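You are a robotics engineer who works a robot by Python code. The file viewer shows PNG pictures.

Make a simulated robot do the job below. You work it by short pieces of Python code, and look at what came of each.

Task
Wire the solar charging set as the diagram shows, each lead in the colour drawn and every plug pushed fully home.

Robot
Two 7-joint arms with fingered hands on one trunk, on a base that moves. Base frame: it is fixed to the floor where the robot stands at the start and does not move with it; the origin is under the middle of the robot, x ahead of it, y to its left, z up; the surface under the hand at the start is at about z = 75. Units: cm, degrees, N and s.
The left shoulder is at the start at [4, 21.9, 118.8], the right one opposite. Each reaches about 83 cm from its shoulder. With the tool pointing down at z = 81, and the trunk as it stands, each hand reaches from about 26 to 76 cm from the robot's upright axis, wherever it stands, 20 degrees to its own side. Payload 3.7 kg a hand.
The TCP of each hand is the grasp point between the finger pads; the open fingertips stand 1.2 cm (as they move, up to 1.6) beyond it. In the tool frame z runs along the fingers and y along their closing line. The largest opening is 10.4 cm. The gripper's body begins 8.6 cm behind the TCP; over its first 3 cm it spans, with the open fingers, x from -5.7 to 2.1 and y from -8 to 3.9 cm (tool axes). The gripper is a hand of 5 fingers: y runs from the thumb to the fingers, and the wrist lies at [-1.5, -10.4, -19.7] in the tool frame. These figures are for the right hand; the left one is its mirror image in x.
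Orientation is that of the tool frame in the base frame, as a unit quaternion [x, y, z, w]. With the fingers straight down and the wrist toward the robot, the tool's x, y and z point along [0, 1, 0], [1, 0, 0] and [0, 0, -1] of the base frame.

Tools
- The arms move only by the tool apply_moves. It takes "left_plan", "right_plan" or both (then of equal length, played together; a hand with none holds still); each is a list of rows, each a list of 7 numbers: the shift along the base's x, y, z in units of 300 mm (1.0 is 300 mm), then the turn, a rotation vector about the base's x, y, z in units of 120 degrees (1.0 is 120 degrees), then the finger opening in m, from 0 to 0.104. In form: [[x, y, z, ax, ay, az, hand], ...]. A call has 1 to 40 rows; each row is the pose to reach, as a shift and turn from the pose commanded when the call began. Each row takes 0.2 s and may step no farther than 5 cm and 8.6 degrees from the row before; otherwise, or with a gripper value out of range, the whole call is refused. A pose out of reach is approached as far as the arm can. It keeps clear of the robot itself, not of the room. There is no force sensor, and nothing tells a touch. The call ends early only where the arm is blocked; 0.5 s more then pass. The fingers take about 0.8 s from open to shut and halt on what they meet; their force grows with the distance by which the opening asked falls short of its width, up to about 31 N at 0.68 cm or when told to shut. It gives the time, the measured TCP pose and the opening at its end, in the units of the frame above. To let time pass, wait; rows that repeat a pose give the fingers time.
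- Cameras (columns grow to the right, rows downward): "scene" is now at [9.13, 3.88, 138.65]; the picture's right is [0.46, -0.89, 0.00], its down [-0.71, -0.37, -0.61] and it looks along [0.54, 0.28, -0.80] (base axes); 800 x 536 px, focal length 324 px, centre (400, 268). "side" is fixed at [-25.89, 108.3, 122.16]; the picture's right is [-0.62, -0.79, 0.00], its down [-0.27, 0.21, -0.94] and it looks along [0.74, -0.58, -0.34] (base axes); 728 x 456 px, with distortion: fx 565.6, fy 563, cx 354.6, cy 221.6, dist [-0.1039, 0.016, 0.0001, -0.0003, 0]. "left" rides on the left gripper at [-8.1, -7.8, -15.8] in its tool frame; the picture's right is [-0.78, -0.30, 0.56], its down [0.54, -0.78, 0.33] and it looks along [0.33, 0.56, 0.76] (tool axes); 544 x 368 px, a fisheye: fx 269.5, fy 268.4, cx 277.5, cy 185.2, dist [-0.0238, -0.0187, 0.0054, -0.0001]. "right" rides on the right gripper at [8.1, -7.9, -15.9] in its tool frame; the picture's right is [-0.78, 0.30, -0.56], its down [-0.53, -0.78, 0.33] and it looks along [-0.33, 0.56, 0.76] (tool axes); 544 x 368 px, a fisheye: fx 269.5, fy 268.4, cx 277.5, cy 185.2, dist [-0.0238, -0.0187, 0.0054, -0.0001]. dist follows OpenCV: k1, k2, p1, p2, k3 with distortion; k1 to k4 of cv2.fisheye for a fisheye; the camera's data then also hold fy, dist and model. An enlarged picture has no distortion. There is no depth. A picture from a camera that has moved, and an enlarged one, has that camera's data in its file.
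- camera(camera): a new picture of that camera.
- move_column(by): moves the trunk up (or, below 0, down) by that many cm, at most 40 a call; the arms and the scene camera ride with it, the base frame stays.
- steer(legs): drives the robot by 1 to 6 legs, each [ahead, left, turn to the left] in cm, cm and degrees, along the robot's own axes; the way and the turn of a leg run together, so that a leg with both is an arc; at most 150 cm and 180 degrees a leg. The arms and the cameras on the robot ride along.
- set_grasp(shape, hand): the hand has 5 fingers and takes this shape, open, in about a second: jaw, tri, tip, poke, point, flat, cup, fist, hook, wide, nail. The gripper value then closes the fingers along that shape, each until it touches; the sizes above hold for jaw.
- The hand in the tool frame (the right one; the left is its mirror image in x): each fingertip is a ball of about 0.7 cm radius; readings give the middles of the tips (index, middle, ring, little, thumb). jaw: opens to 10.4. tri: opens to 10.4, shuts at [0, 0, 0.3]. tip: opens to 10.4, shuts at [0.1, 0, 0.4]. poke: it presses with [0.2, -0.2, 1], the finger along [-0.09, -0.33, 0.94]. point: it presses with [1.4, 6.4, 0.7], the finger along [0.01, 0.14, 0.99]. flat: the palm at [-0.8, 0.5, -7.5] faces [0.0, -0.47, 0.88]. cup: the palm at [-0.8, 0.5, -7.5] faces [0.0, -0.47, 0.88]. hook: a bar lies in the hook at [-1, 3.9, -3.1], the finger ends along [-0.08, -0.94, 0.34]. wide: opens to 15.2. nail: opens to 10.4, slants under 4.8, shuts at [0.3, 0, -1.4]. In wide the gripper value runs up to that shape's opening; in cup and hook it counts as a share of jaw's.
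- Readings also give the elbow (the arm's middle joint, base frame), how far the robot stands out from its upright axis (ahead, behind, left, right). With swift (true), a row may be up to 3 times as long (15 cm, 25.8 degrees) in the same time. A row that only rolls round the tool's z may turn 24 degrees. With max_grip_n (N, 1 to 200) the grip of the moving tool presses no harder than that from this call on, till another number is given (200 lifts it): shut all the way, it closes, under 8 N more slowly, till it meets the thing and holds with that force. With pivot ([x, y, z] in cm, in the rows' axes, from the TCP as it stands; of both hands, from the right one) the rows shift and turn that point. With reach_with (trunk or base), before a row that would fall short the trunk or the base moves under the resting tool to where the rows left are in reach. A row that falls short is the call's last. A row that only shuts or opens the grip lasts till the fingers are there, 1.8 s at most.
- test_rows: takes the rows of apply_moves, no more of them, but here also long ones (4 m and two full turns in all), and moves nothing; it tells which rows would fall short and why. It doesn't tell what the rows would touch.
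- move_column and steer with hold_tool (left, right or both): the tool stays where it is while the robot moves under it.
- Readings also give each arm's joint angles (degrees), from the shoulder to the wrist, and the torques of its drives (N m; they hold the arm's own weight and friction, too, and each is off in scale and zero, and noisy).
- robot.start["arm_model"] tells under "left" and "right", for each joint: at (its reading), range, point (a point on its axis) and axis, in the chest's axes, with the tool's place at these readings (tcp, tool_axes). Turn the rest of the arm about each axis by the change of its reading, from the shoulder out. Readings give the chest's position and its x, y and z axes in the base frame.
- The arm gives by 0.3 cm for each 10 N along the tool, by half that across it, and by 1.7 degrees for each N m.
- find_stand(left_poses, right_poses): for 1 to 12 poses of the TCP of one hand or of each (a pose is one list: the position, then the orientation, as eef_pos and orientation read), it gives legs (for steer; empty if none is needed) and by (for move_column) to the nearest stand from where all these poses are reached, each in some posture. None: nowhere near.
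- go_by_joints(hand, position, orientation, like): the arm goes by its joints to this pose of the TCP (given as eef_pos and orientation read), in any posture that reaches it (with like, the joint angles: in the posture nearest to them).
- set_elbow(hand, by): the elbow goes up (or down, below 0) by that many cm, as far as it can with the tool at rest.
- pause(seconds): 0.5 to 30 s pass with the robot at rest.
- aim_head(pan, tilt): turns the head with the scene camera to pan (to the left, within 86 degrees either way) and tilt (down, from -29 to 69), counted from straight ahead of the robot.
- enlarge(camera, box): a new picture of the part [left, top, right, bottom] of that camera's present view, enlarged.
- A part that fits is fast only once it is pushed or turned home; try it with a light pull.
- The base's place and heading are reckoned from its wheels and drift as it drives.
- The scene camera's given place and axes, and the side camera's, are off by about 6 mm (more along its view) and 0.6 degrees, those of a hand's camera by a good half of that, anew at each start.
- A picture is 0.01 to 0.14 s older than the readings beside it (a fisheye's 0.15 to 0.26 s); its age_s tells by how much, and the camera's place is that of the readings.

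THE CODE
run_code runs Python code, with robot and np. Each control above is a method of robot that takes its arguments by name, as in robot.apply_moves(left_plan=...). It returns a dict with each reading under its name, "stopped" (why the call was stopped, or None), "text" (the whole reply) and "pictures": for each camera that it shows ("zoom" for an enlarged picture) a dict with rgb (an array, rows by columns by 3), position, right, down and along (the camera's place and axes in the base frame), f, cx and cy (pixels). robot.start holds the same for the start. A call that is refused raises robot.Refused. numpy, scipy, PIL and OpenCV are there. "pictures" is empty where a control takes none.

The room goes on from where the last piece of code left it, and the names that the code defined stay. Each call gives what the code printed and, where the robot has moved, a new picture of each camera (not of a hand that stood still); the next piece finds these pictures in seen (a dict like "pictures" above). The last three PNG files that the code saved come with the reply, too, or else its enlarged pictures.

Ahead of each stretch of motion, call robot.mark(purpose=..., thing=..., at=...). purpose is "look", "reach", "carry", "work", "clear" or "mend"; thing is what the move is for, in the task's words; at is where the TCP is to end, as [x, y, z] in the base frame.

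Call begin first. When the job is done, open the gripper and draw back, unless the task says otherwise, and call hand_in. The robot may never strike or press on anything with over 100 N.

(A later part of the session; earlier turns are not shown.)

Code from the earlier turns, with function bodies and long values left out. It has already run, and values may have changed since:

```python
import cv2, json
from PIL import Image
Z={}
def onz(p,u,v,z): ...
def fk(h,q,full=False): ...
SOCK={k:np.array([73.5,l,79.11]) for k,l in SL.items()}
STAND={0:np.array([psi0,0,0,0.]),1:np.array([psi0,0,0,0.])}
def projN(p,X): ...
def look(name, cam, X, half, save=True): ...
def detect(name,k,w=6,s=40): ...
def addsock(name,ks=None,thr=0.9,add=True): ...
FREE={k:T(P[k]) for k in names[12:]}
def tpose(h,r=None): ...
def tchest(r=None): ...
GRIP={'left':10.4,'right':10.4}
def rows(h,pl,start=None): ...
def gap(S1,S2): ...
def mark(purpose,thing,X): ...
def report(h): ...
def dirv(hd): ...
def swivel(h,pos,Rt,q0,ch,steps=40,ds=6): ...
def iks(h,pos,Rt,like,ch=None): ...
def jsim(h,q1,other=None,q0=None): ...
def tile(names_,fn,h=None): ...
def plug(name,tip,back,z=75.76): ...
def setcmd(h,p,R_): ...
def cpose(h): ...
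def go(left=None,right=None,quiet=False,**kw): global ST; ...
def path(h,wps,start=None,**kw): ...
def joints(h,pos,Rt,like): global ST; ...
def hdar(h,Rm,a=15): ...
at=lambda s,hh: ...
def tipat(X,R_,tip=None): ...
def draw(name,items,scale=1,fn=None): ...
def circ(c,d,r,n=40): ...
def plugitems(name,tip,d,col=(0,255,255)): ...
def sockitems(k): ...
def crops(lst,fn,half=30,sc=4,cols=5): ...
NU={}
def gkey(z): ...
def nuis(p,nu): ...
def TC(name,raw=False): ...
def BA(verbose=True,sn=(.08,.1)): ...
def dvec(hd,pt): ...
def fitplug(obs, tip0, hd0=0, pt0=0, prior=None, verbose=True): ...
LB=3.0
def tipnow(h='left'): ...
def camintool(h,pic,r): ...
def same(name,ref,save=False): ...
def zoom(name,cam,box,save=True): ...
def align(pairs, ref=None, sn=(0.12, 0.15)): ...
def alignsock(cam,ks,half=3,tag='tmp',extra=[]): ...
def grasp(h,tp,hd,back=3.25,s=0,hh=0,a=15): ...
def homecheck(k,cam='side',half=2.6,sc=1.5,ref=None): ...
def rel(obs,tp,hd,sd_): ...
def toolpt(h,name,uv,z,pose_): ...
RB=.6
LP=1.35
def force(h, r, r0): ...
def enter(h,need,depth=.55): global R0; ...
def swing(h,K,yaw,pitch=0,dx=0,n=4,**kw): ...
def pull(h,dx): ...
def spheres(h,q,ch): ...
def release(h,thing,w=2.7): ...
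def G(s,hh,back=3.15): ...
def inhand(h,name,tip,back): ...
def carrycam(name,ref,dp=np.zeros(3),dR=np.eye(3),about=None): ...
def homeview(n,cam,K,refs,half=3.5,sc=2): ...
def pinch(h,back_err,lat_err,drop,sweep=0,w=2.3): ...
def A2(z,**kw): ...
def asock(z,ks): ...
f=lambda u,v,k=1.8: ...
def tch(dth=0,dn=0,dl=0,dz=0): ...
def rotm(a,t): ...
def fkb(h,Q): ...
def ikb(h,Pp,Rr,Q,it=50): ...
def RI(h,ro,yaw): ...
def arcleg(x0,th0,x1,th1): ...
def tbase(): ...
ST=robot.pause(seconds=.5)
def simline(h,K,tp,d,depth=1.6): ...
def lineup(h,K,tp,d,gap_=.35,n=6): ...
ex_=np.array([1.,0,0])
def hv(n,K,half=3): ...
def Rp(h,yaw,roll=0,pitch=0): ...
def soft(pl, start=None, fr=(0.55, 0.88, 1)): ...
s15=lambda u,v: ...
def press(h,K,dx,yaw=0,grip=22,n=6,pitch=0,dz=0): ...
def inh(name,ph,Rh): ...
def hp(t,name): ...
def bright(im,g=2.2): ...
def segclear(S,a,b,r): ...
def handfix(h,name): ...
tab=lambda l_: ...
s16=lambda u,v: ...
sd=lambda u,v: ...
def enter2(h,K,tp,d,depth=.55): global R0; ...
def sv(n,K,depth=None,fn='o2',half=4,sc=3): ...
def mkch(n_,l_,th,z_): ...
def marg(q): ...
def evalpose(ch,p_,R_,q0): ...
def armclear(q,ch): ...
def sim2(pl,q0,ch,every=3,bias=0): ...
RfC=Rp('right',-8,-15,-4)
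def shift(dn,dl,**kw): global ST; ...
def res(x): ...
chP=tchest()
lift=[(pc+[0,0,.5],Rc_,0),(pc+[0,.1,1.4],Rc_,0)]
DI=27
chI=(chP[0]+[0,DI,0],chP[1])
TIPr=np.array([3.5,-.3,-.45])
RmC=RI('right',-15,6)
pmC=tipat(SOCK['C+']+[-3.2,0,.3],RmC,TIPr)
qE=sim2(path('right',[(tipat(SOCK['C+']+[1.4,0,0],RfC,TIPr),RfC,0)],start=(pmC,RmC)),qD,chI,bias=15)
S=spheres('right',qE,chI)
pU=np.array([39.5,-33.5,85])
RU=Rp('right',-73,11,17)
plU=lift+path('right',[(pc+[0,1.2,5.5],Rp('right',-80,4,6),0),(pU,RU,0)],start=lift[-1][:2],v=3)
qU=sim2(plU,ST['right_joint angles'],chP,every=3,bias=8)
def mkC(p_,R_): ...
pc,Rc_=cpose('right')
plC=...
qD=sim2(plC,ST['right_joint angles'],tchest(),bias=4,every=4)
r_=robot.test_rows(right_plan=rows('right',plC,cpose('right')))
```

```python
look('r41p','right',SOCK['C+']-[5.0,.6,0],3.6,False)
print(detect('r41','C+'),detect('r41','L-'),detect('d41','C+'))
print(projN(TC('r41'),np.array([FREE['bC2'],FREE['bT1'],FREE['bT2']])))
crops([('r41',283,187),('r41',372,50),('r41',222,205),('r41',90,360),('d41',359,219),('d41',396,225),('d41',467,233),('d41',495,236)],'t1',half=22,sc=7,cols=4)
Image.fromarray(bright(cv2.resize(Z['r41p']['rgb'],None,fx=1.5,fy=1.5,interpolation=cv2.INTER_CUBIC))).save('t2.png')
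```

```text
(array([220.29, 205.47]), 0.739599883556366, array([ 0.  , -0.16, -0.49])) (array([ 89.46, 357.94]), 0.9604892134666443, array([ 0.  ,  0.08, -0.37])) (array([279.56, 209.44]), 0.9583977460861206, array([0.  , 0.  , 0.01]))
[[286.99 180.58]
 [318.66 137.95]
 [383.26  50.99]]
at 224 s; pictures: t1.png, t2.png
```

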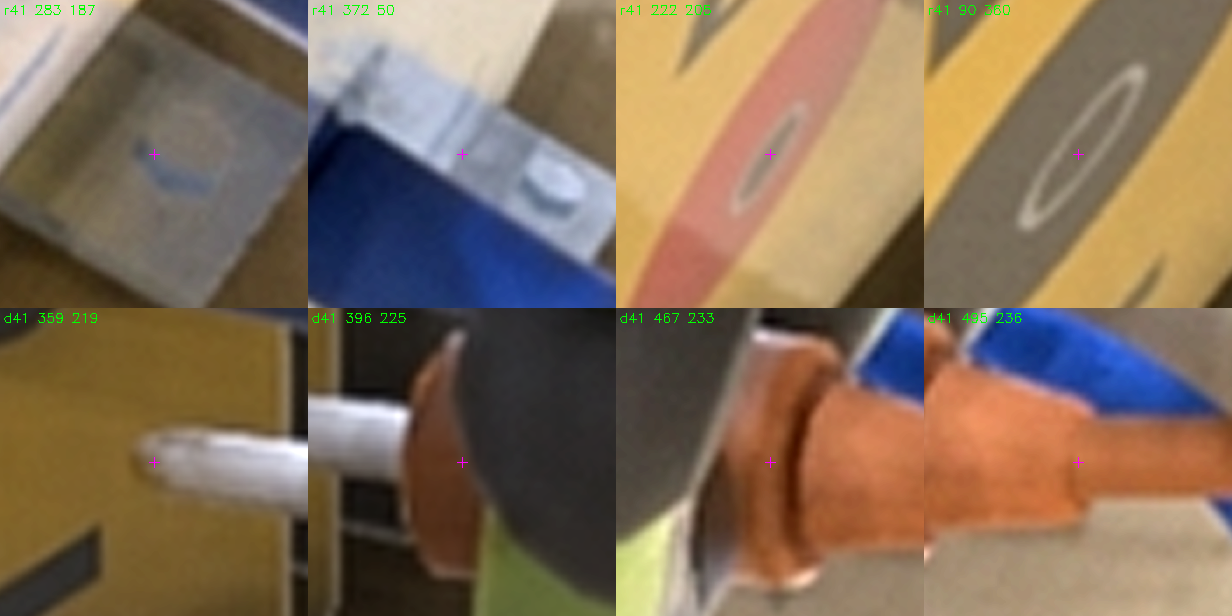

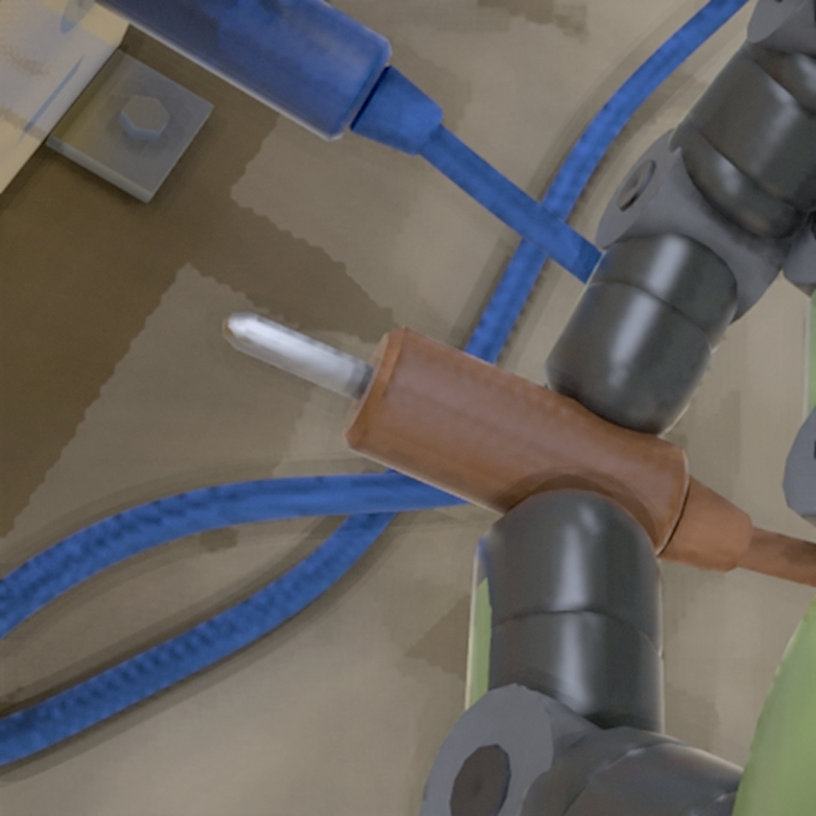

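```python
alignsock('right',['L+','L-'],4,extra=[('r41',SOCK['C+'],np.array([221,205.3]))]+A2('r41',bT2=(385.4,53.7))+A2('r41p',bC2=s15(146,114)))
tp,d=fitplug([('r41p','pt',0,*s15(225,326)),('r41p','e',RB,*s15(410,327)),('r41p','e',RB,*s15(540,385)),('r41p','e',RB,*s15(675,443)),('r41p','e',RB,*s15(356,452)),('r41p','e',RB,*s15(490,510)),('r41p','pt',5.1,*s15(739,543)),
 ('d41','pt',0,356.6,218.6),('d41','e',RB,395.3,206.9),('d41','e',RB,393.6,241.4),('d41','e',RB,471.3,215),('d41','e',RB,467,251),('d41','pt',5.1,496,236)],SOCK['C+']-[3,0,0],8,0)
ph,Rh=handfix('right','r41');print(ph,cpose('right')[0],Rh.T@(tp-ph),Rh.T@d)
Image.fromarray(np.hstack([bright(draw('r41p',plugitems('r41p',tp,d)+plugitems('r41p',SOCK['C-']+[LP,0,0],ex_),1.25)),bright(draw('d41',plugitems('d41',tp,d)+sockitems('C+'),1.5)[:680])])).save('o1.png')
q=simline('right','C+',tp,d,depth=1.6)
print(segclear(spheres('right',q,tchest()),SOCK['C-'],SOCK['C-']-[7.5,0,0],.6))
```

```text
L+ 0.97 L- 0.96 align r41 [ 0.07 -0.27 -0.07 -0.01 -0.05  0.24] res 0.008
tip [70.5  19.8  79.29] hd,pitch [ 7.4  -2.08] rscale 1.005 +- [0.02 0.03 0.03 0.71 0.52] maxres 1.4
[67.07 18.83 78.34] [67.08 19.06 78.28] [ 3.66 -0.32 -0.21] [ 0.96 -0.03  0.26]
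right 3 True [ -2.  39.  11.  74. -14. -94. 121.] elbow [39. 24. 99.]
{'stand': (11.8, 10, 0), 'dev': (1.0, 20, 3), 'wall': (6.3, 25, 3), 'table': (3.2, 20, 2)}
[(20, 1.0), (23, 1.2), (19, 1.5), (7, 1.5), (22, 1.6), (6, 1.9)]
(0.8, 23)
at 224 s; pictures: o1.png
```

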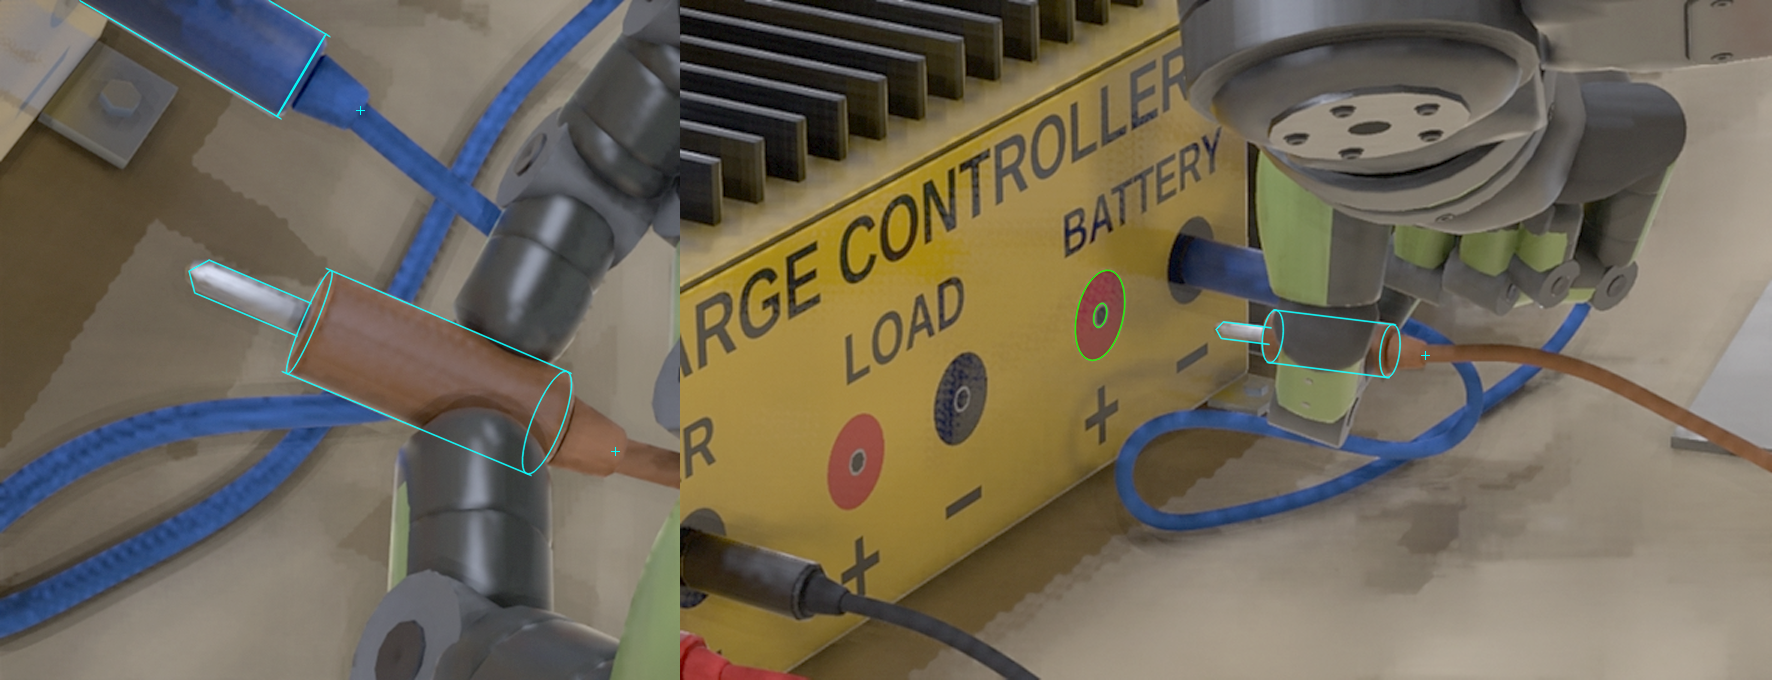

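```python
tp0,d0=tp,d
tgt,dR=lineup('right','C+',tp,d,n=4)
look('r42p','right',SOCK['C+']-[2.2,1.8,0],4.0,False);look('d42','side',SOCK['C+']-[3,0,0],3,False)
carrycam('r42p','r41',dp=tgt-tp0,dR=dR,about=tp0);print(NU[gkey('r42p')])
Image.fromarray(bright(draw('r42p',plugitems('r42p',tgt,ex_)+plugitems('r42p',SOCK['C-']+[LP,0,0],ex_)+[tab(14.43)],2))).save('o1.png')
Image.fromarray(bright(draw('d42',plugitems('d42',tgt,ex_)+sockitems('C+'),4)[500:1300,700:2000])).save('o2.png')
```

```text
right t 225.4 tcp [69.71 19.71 77.95] hd,pitch (-1.6, 0.5) w 0.49 q [-6.8, 38.5, 12.5, 78.9, -13.1, -96.0, 122.6] elbow [37. 23. 99.] tips [0.38, 0.81, -1.27] [0.29, -1.33, -1.52] chest [  5.95  51.28 123.22] {'stand': (13.5, 10), 'dev': (2.9, 20), 'wall': (8.1, 25), 'table': (3.1, 20)}
  miss [-0.   -0.03 -0.03] [0.01 0.07 0.05] w 0.49
[-0.04 -0.17  0.16 -0.04 -0.16  0.04]
at 225 s; pictures: scene, right, side, o1.png, o2.png
```

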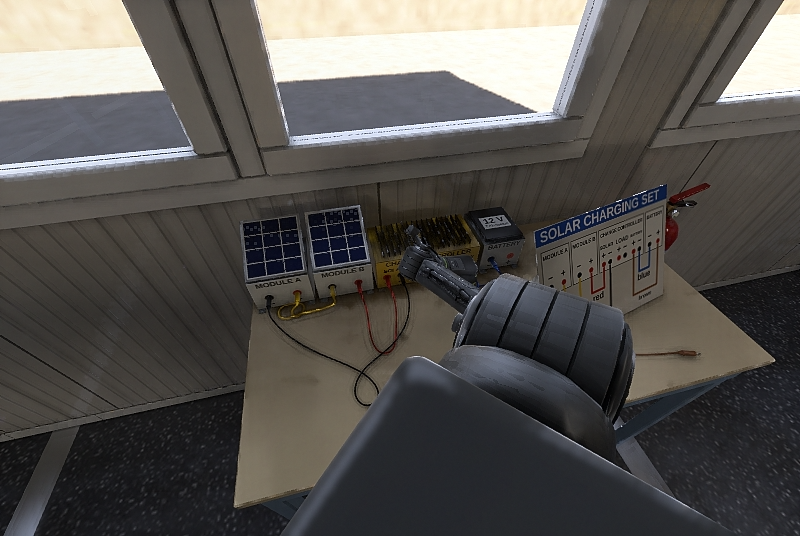

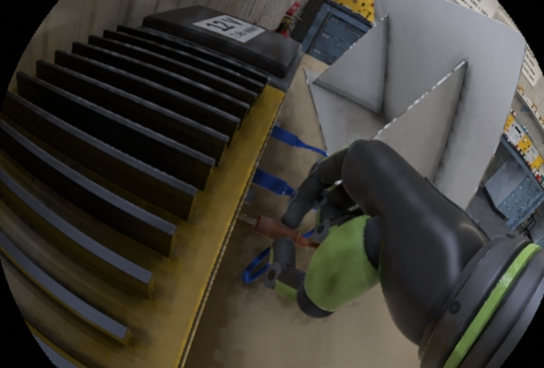

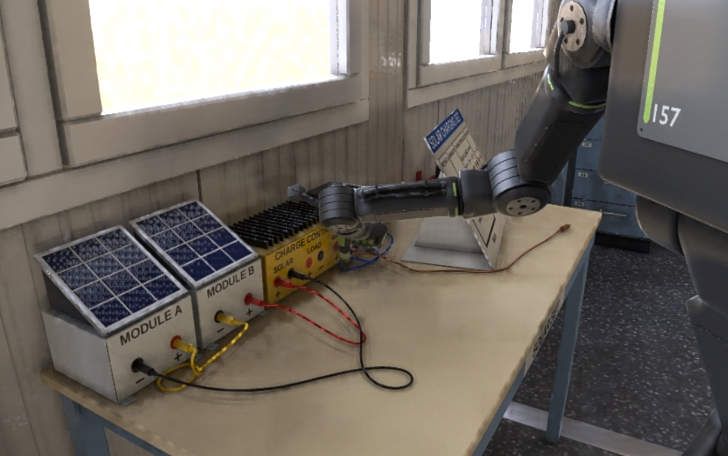

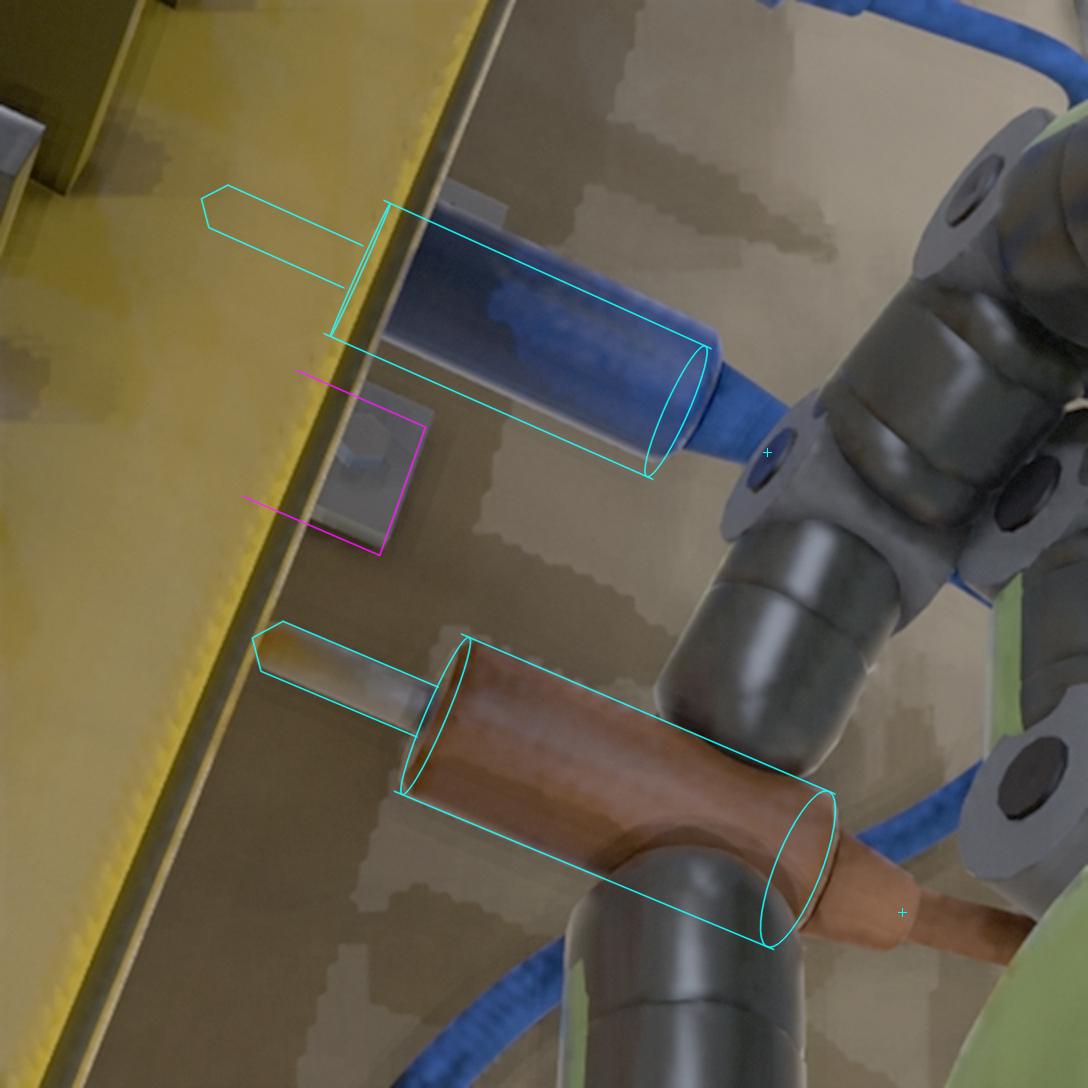

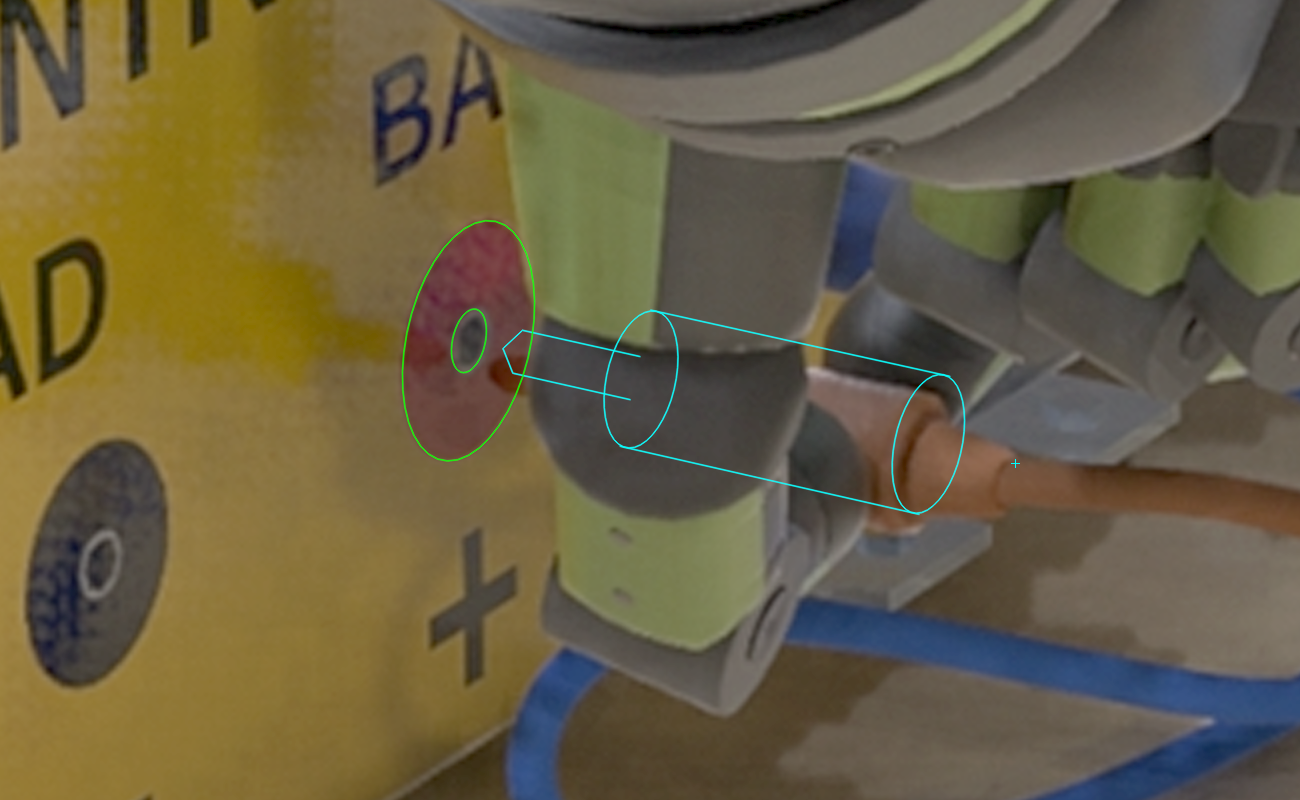

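```python
s2=lambda u,v:((u+.5)/2-.5,(v+.5)/2-.5)
o_=TC('r42p')['position'];bk=SOCK['C-']-[LB-.06,0,0];s_=np.cross(ex_,bk-o_);s_/=np.linalg.norm(s_)
c1,c2=np.array(s2(716,329)),np.array(s2(655,460))
pa=projN(TC('r42p'),bk+RB*s_)[0]
if np.linalg.norm(pa-c1)>np.linalg.norm(pa-c2):c1,c2=c2,c1
align([('r42p',bk+RB*s_,c1),('r42p',bk-RB*s_,c2)]+A2('r42p',bC2=s2(364,432))+[('r42p',np.array([72.09,14.43-.92,75.29]),np.array(s2(434,412))),('r42p',np.array([72.09,14.43+.92,75.29]),np.array(s2(388,539)))],ref=NU[gkey('r42p')].copy(),sn=(.12,.1))
sd=lambda u,v:((u+700+.5)/4-.5,(v+500+.5)/4-.5)
tp,d=fitplug([('r42p','e',RB,*s2(475,640)),('r42p','e',RB,*s2(640,708)),('r42p','e',RB,*s2(822,787)),('r42p','e',RB,*s2(412,797)),('r42p','e',RB,*s2(590,873)),('r42p','pt',5.1,*s2(903,912)),('r42p','pt',0,*s2(254,640)),
  ('d42','pt',0,*sd(489,371)),('d42','e',RB,*sd(815,368)),('d42','e',RB,*sd(925,393)),('d42','e',RB,*sd(895,534)),('d42','pt',5.1,*sd(1005,483))],tgt,0,0)
Image.fromarray(bright(draw('r42p',plugitems('r42p',tp,d)+plugitems('r42p',SOCK['C-']+[LP,0,0],ex_)+[tab(14.43)],1.5))).save('o1.png')
Image.fromarray(bright(draw('d42',plugitems('d42',tp,d)+sockitems('C+'),4)[500:1300,700:2000])).save('o2.png')
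```

```text
align r42p [-0.01 -0.04  0.09  0.05 -0.13  0.07] res 0.024
tip [73.17 20.15 78.96] hd,pitch [0.86 0.48] rscale 1.01 +- [0.02 0.03 0.03 0.67 0.55] maxres 1.7
at 225 s; pictures: o1.png, o2.png
```

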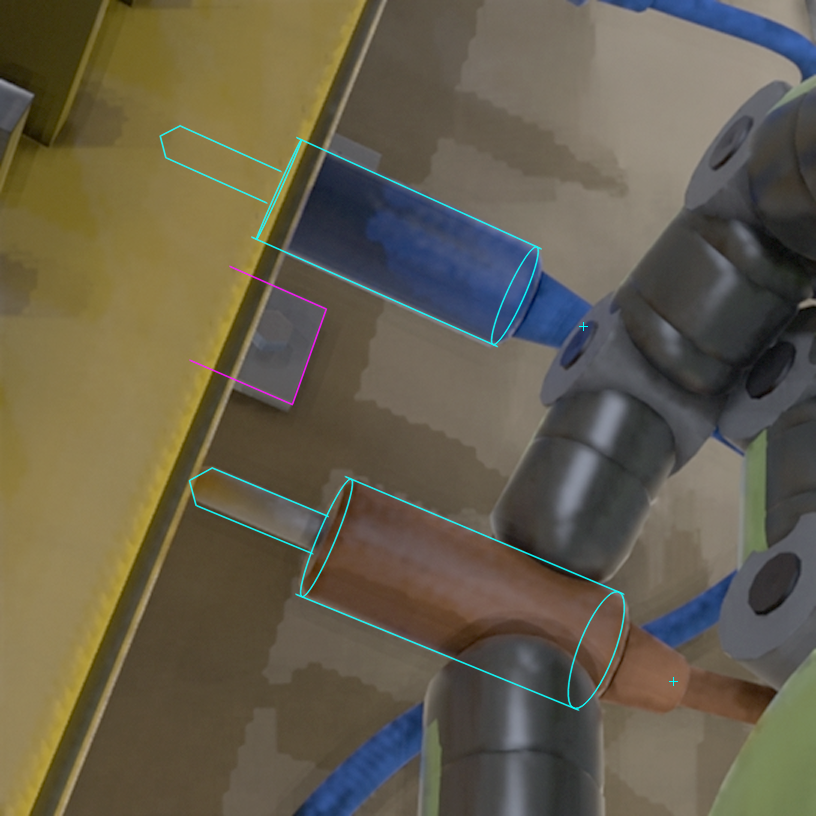

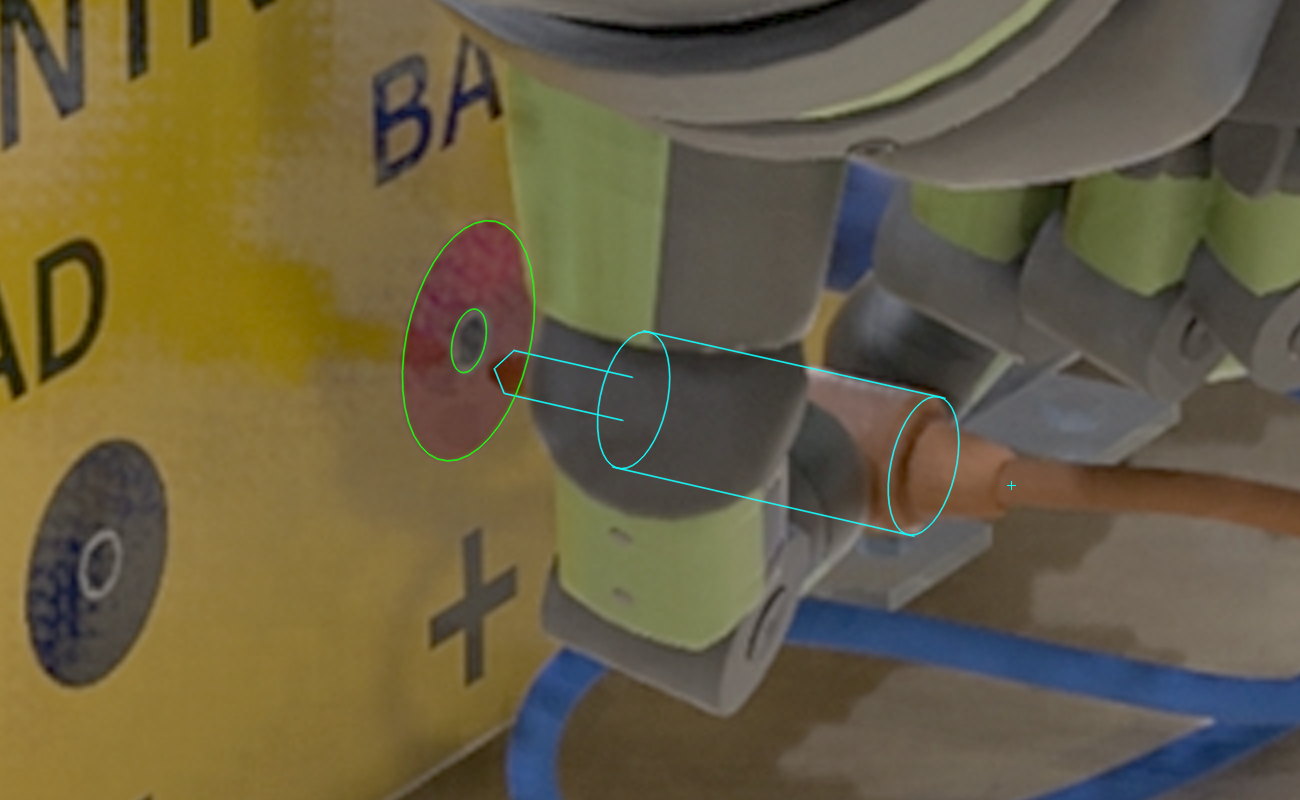

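```python
mark('work','brown lead, first plug into controller BATTERY +',cpose('right')[0]+[2.1,0,0])
F=enter2('right','C+',tp+[.02,0,0],d)
sv('d43','C+',.55,half=3,sc=4);look('r43','right',SOCK['C+']-[2.2,1.8,0],4)
```

```text
miss [-0.24 -0.03  0.03] [0.18 0.07 0.27] w 0.46
force [3.85 0.13 0.26]
at 227 s; pictures: scene, right, side, o2.png, r43.png
```

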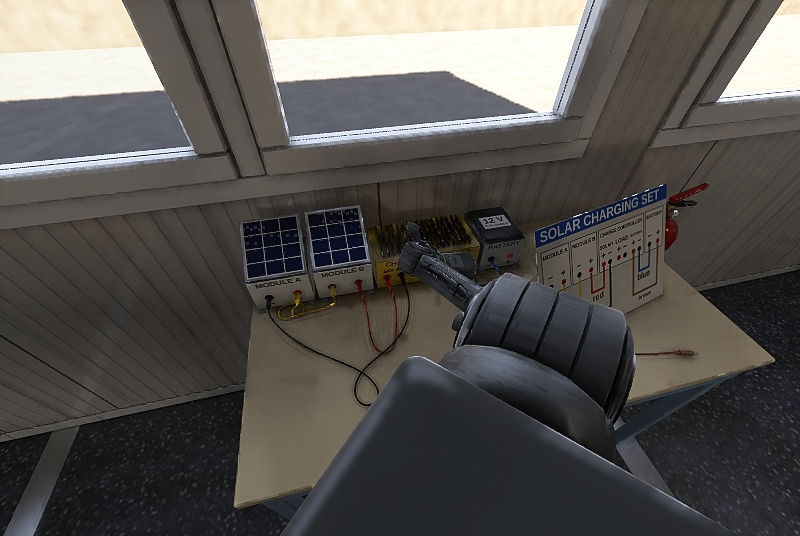

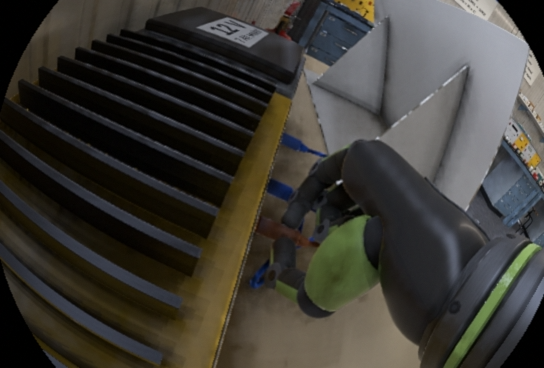

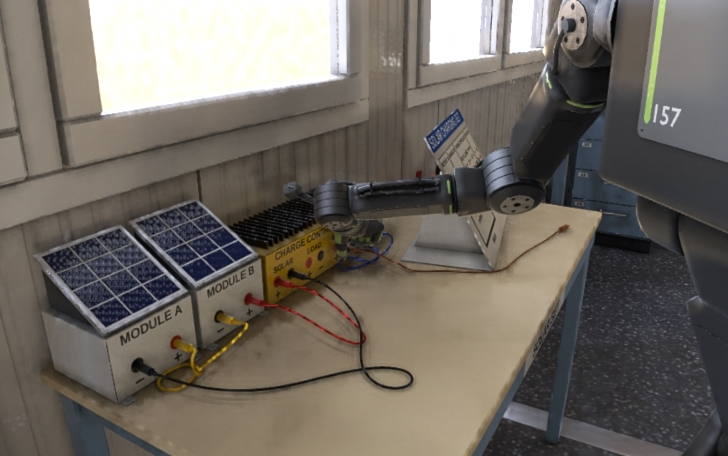

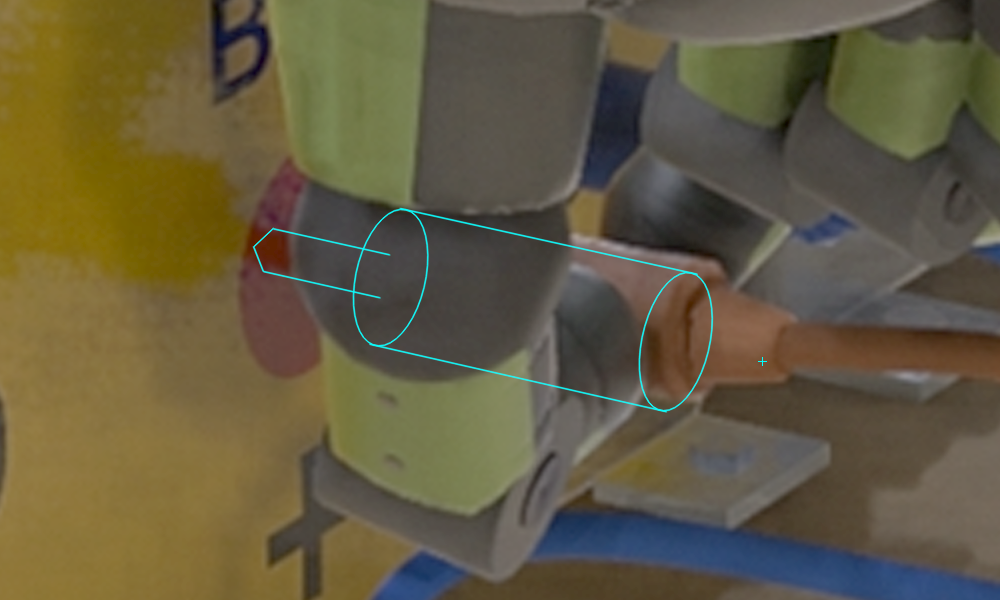

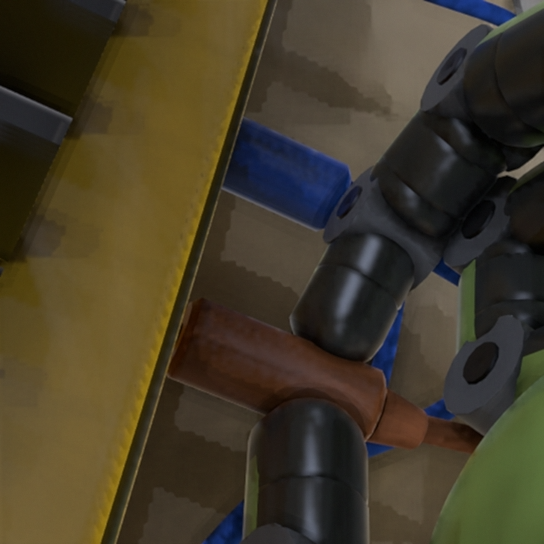

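```python
F=press('right','C+',1.45,yaw=-3.5,pitch=.8,dz=-.03)
sv('d44','C+',half=3,sc=4);look('r44','right',SOCK['C+']-[2.2,1.8,0],4)
```

```text
miss [-0.58 -0.   -0.06] [-0.07  0.26  0.06] w 0.41
force [11.12  0.71  0.87] [0.38, 0.81, -1.27] [0.09, -1.23, -1.55]
at 228 s; pictures: scene, right, side, o2.png, r44.png
```

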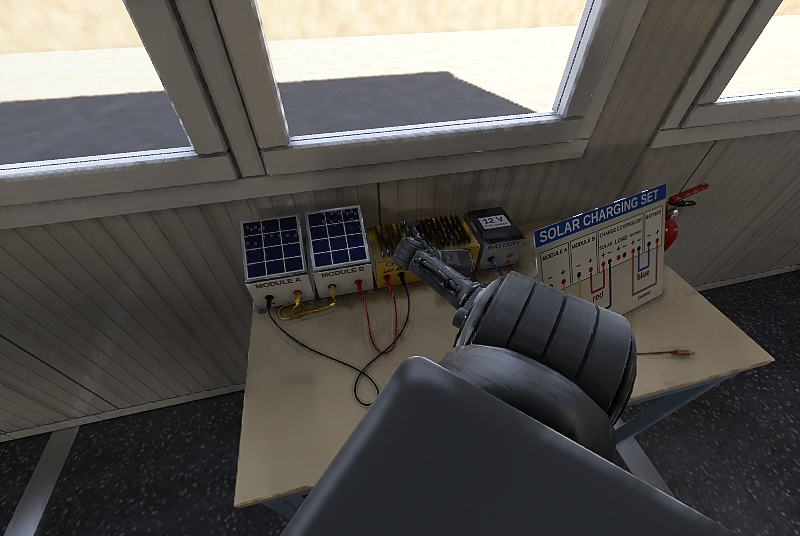

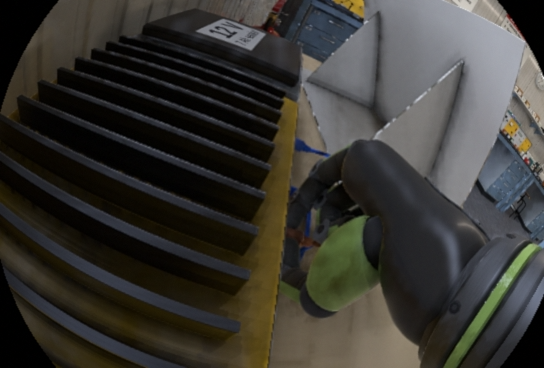

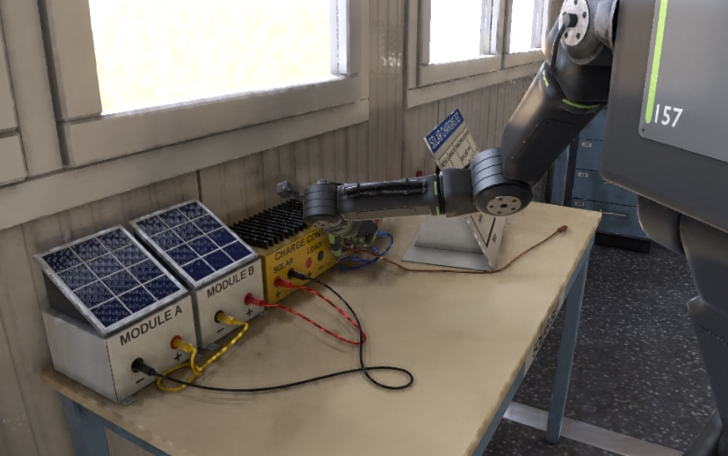

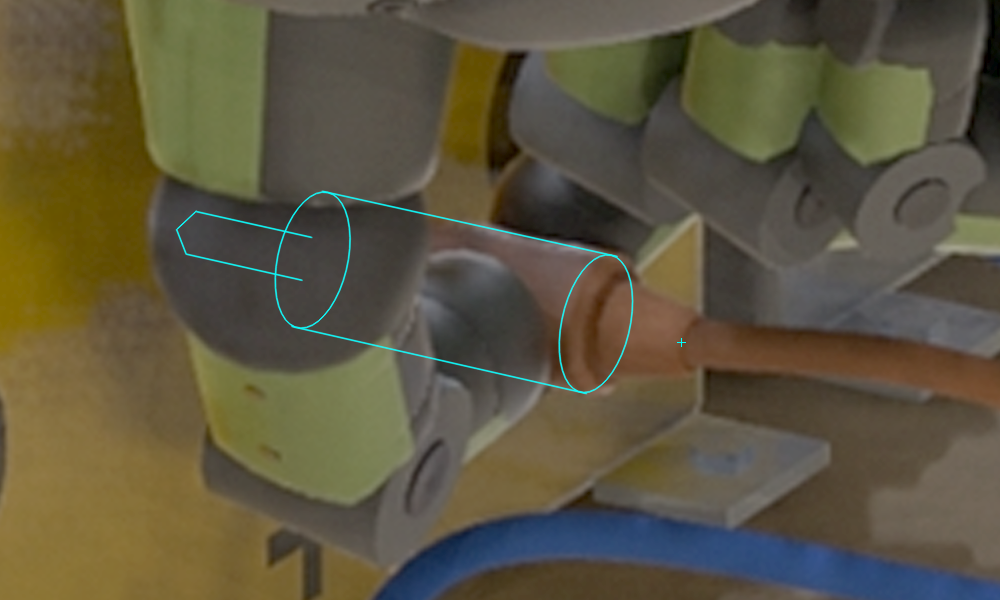

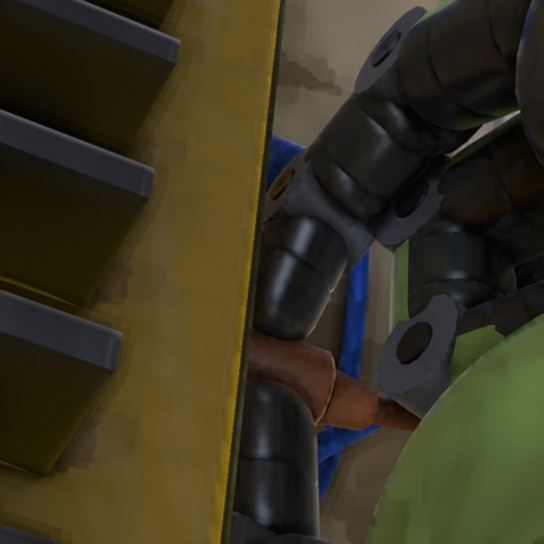

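```python
F=press('right','C+',.6,0,24,n=4)
sv('d45','C+',half=3,sc=4);
```

```text
miss [-0.87  0.   -0.06] [-0.15  0.37 -0.08] w 0.37
force [21.18 -0.85 -0.32] [0.38, 0.81, -1.27] [0.03, -1.26, -1.5]
at 229 s; pictures: scene, side, o2.png
```

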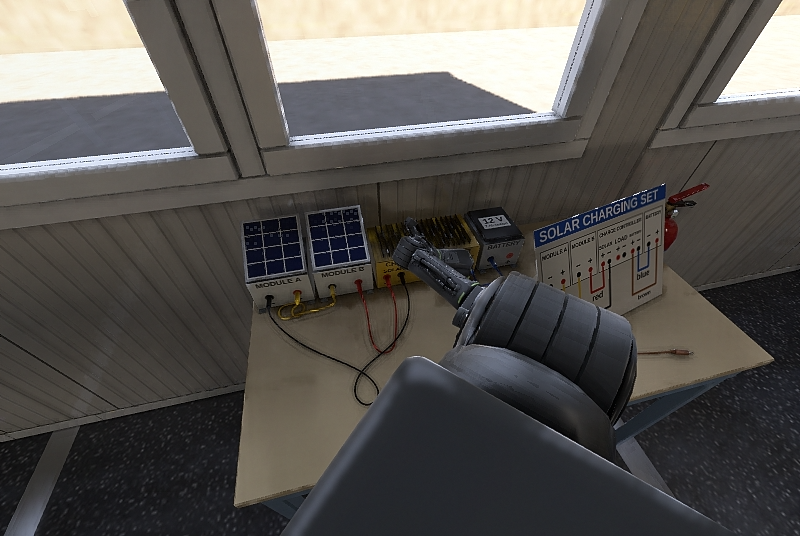

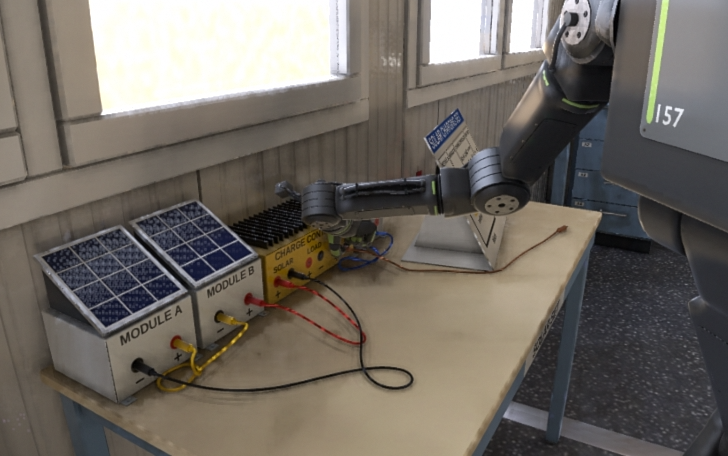

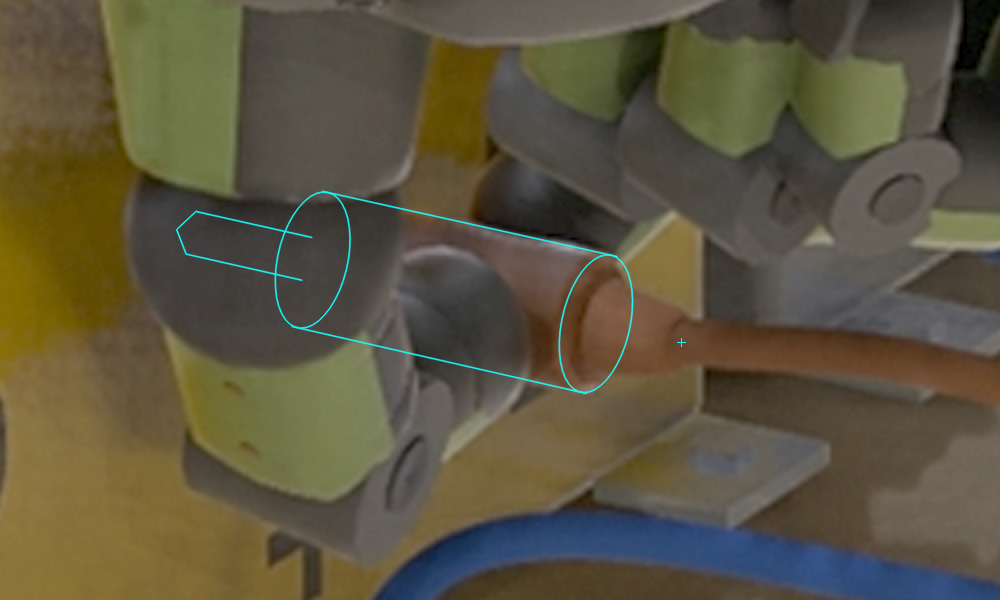

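```python
F=pull('right',1.35)
sv('d46','C+',half=3,sc=4)
look('d46n','side',[40,-8,76],13);look('s46n','scene',[38,-20,76],12)
```

```text
miss [ 0.22 -0.08 -0.05] [-0.01  0.16  0.32] w 0.32
force [-4.04 -0.8   4.13]
at 230 s; pictures: scene, side, o2.png, d46n.png, s46n.png
```

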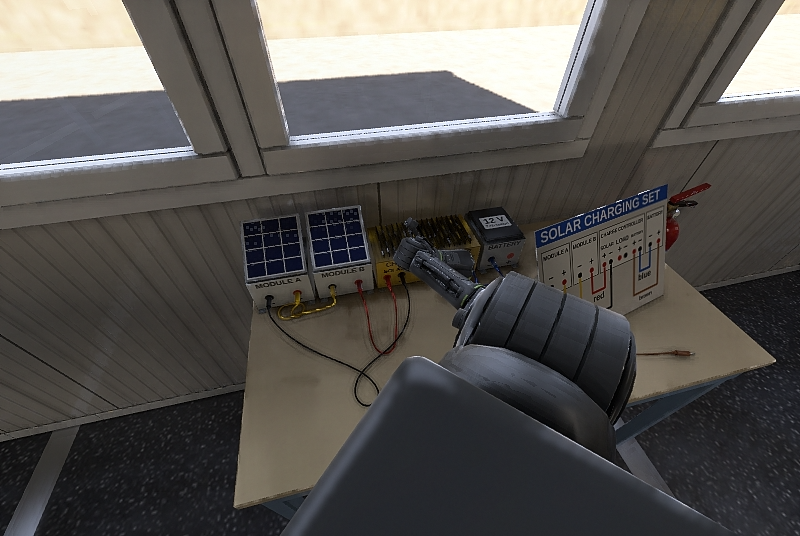

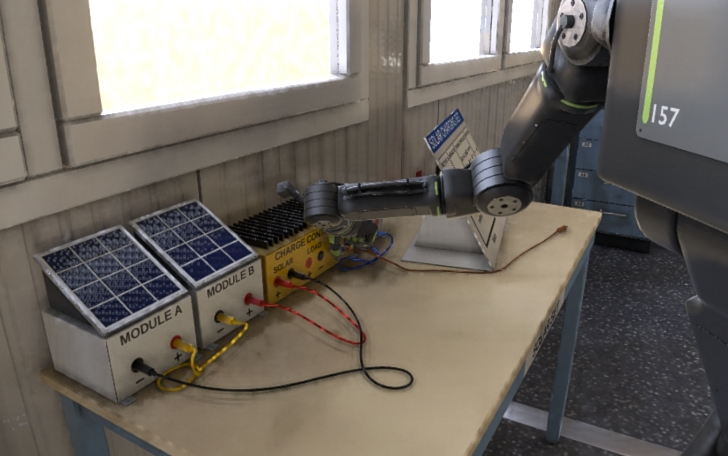

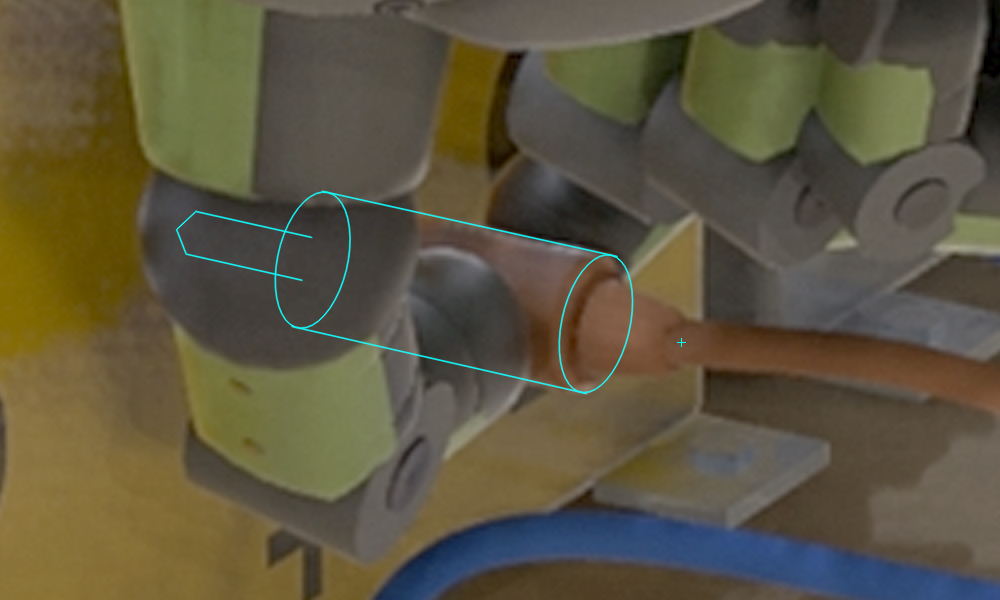

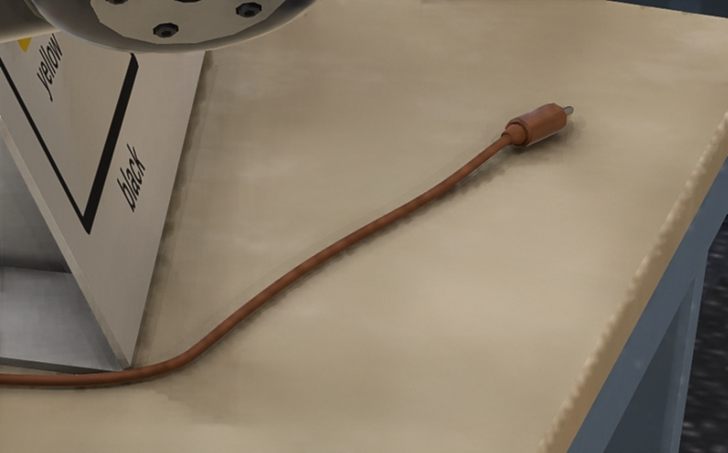

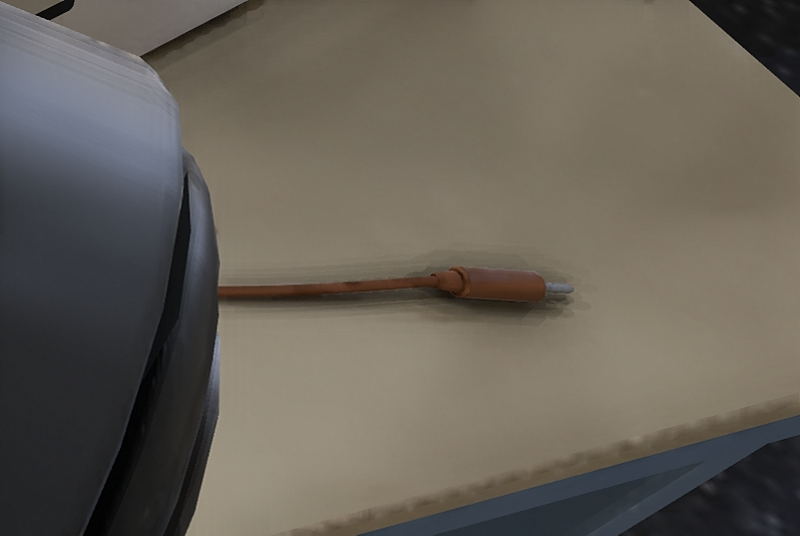

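```python
m1,hm1=plug('s46n',(574,288),(438,281));m2,hm2=plug('d46n',(573,109),(507,139))
print('stand corner',onz(TC('d46n'),128,368,75.2),[onz(TC('d46n'),u,v,75.35).round(1) for u,v in((5,381),(130,376),(190,355),(300,270),(420,200))])
mt=(m1+m2)/2;hm=(hm1+hm2)/2;print(mt,hm)
pgM,RgM=grasp('right',mt,hm,back=3.35,hh=0)
ch0=tchest();print(ch0[0])
for dl,dz in((0,0),(0,-8),(-8,0),(-12,0),(-16,0)):
    ch=(ch0[0]+[0,dl,dz],ch0[1]);o_=swivel('right',pgM,RgM,np.array([-34,33,70,53,10,-96,144.]),ch,steps=10,ds=12)
    print(dl,dz,len(o_))
    for q in o_[::4]:print('    ',q.round(),round(marg(q)),armclear(q,ch),(ch[0]+ch[1]@fk('right',q,True)[2][3]).round())
```

```text
plug s46n [ 35.88 -26.08  75.76] len 5.13 hd -107.0
plug d46n [ 35.99 -26.14  75.76] len 5.25 hd -107.5
stand corner [44.15  7.02 75.2 ] [array([47.3, 10.5, 75.4]), array([43.8,  8. , 75.4]), array([42.5,  5.2, 75.4]), array([41.3, -4.3, 75.4]), array([ 39.2, -13.6,  75.4])]
[ 35.93 -26.11  75.76] -107.21349505723722
[  6.21  51.24 123.14]
0 0 0
0 -8 0
-8 0 0
-12 0 20
     [-51.  58.   5.  30.  99. -79. 168.] 4 (np.float64(4.0), np.float64(6.1), np.float64(87.8)) [ 34.  -2. 111.]
     [-46.  50.  36.  30.  64. -88. 167.] 5 (np.float64(3.9), np.float64(6.1), np.float64(87.8)) [ 32.  -1. 108.]
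     [-36.  44.  64.  30.  29. -95. 160.] 5 (np.float64(3.8), np.float64(6.1), np.float64(87.6)) [ 32.   1. 105.]
     [-24.  42.  91.  30.  -8. -97. 151.] 5 (np.float64(3.6), np.float64(6.1), np.float64(87.5)) [ 33.   3. 103.]
     [-12.  44. 118.  30. -44. -93. 142.] 5 (np.float64(3.4), np.float64(6.1), np.float64(87.4)) [ 36.   5. 102.]
-16 0 13
     [ -38.   35.   65.   50.   28. -105.  167.] 5 (np.float64(3.9), np.float64(6.1), np.float64(87.8)) [ 27.  -2. 103.]
     [ -22.   32.   88.   50.   -8. -107.  152.] 8 (np.float64(3.6), np.float64(6.1), np.float64(87.5)) [30.  2. 99.]
     [  -5.   34.  111.   50.  -43. -101.  138.] 14 (np.float64(3.4), np.float64(6.1), np.float64(87.3)) [35.  6. 98.]
     [ 11.  42. 135.  50. -77. -87. 130.] 12 (np.float64(3.3), np.float64(6.1), np.float64(87.3)) [ 42.   8. 101.]
at 230 s; pictures: none, as the robot has not moved
```

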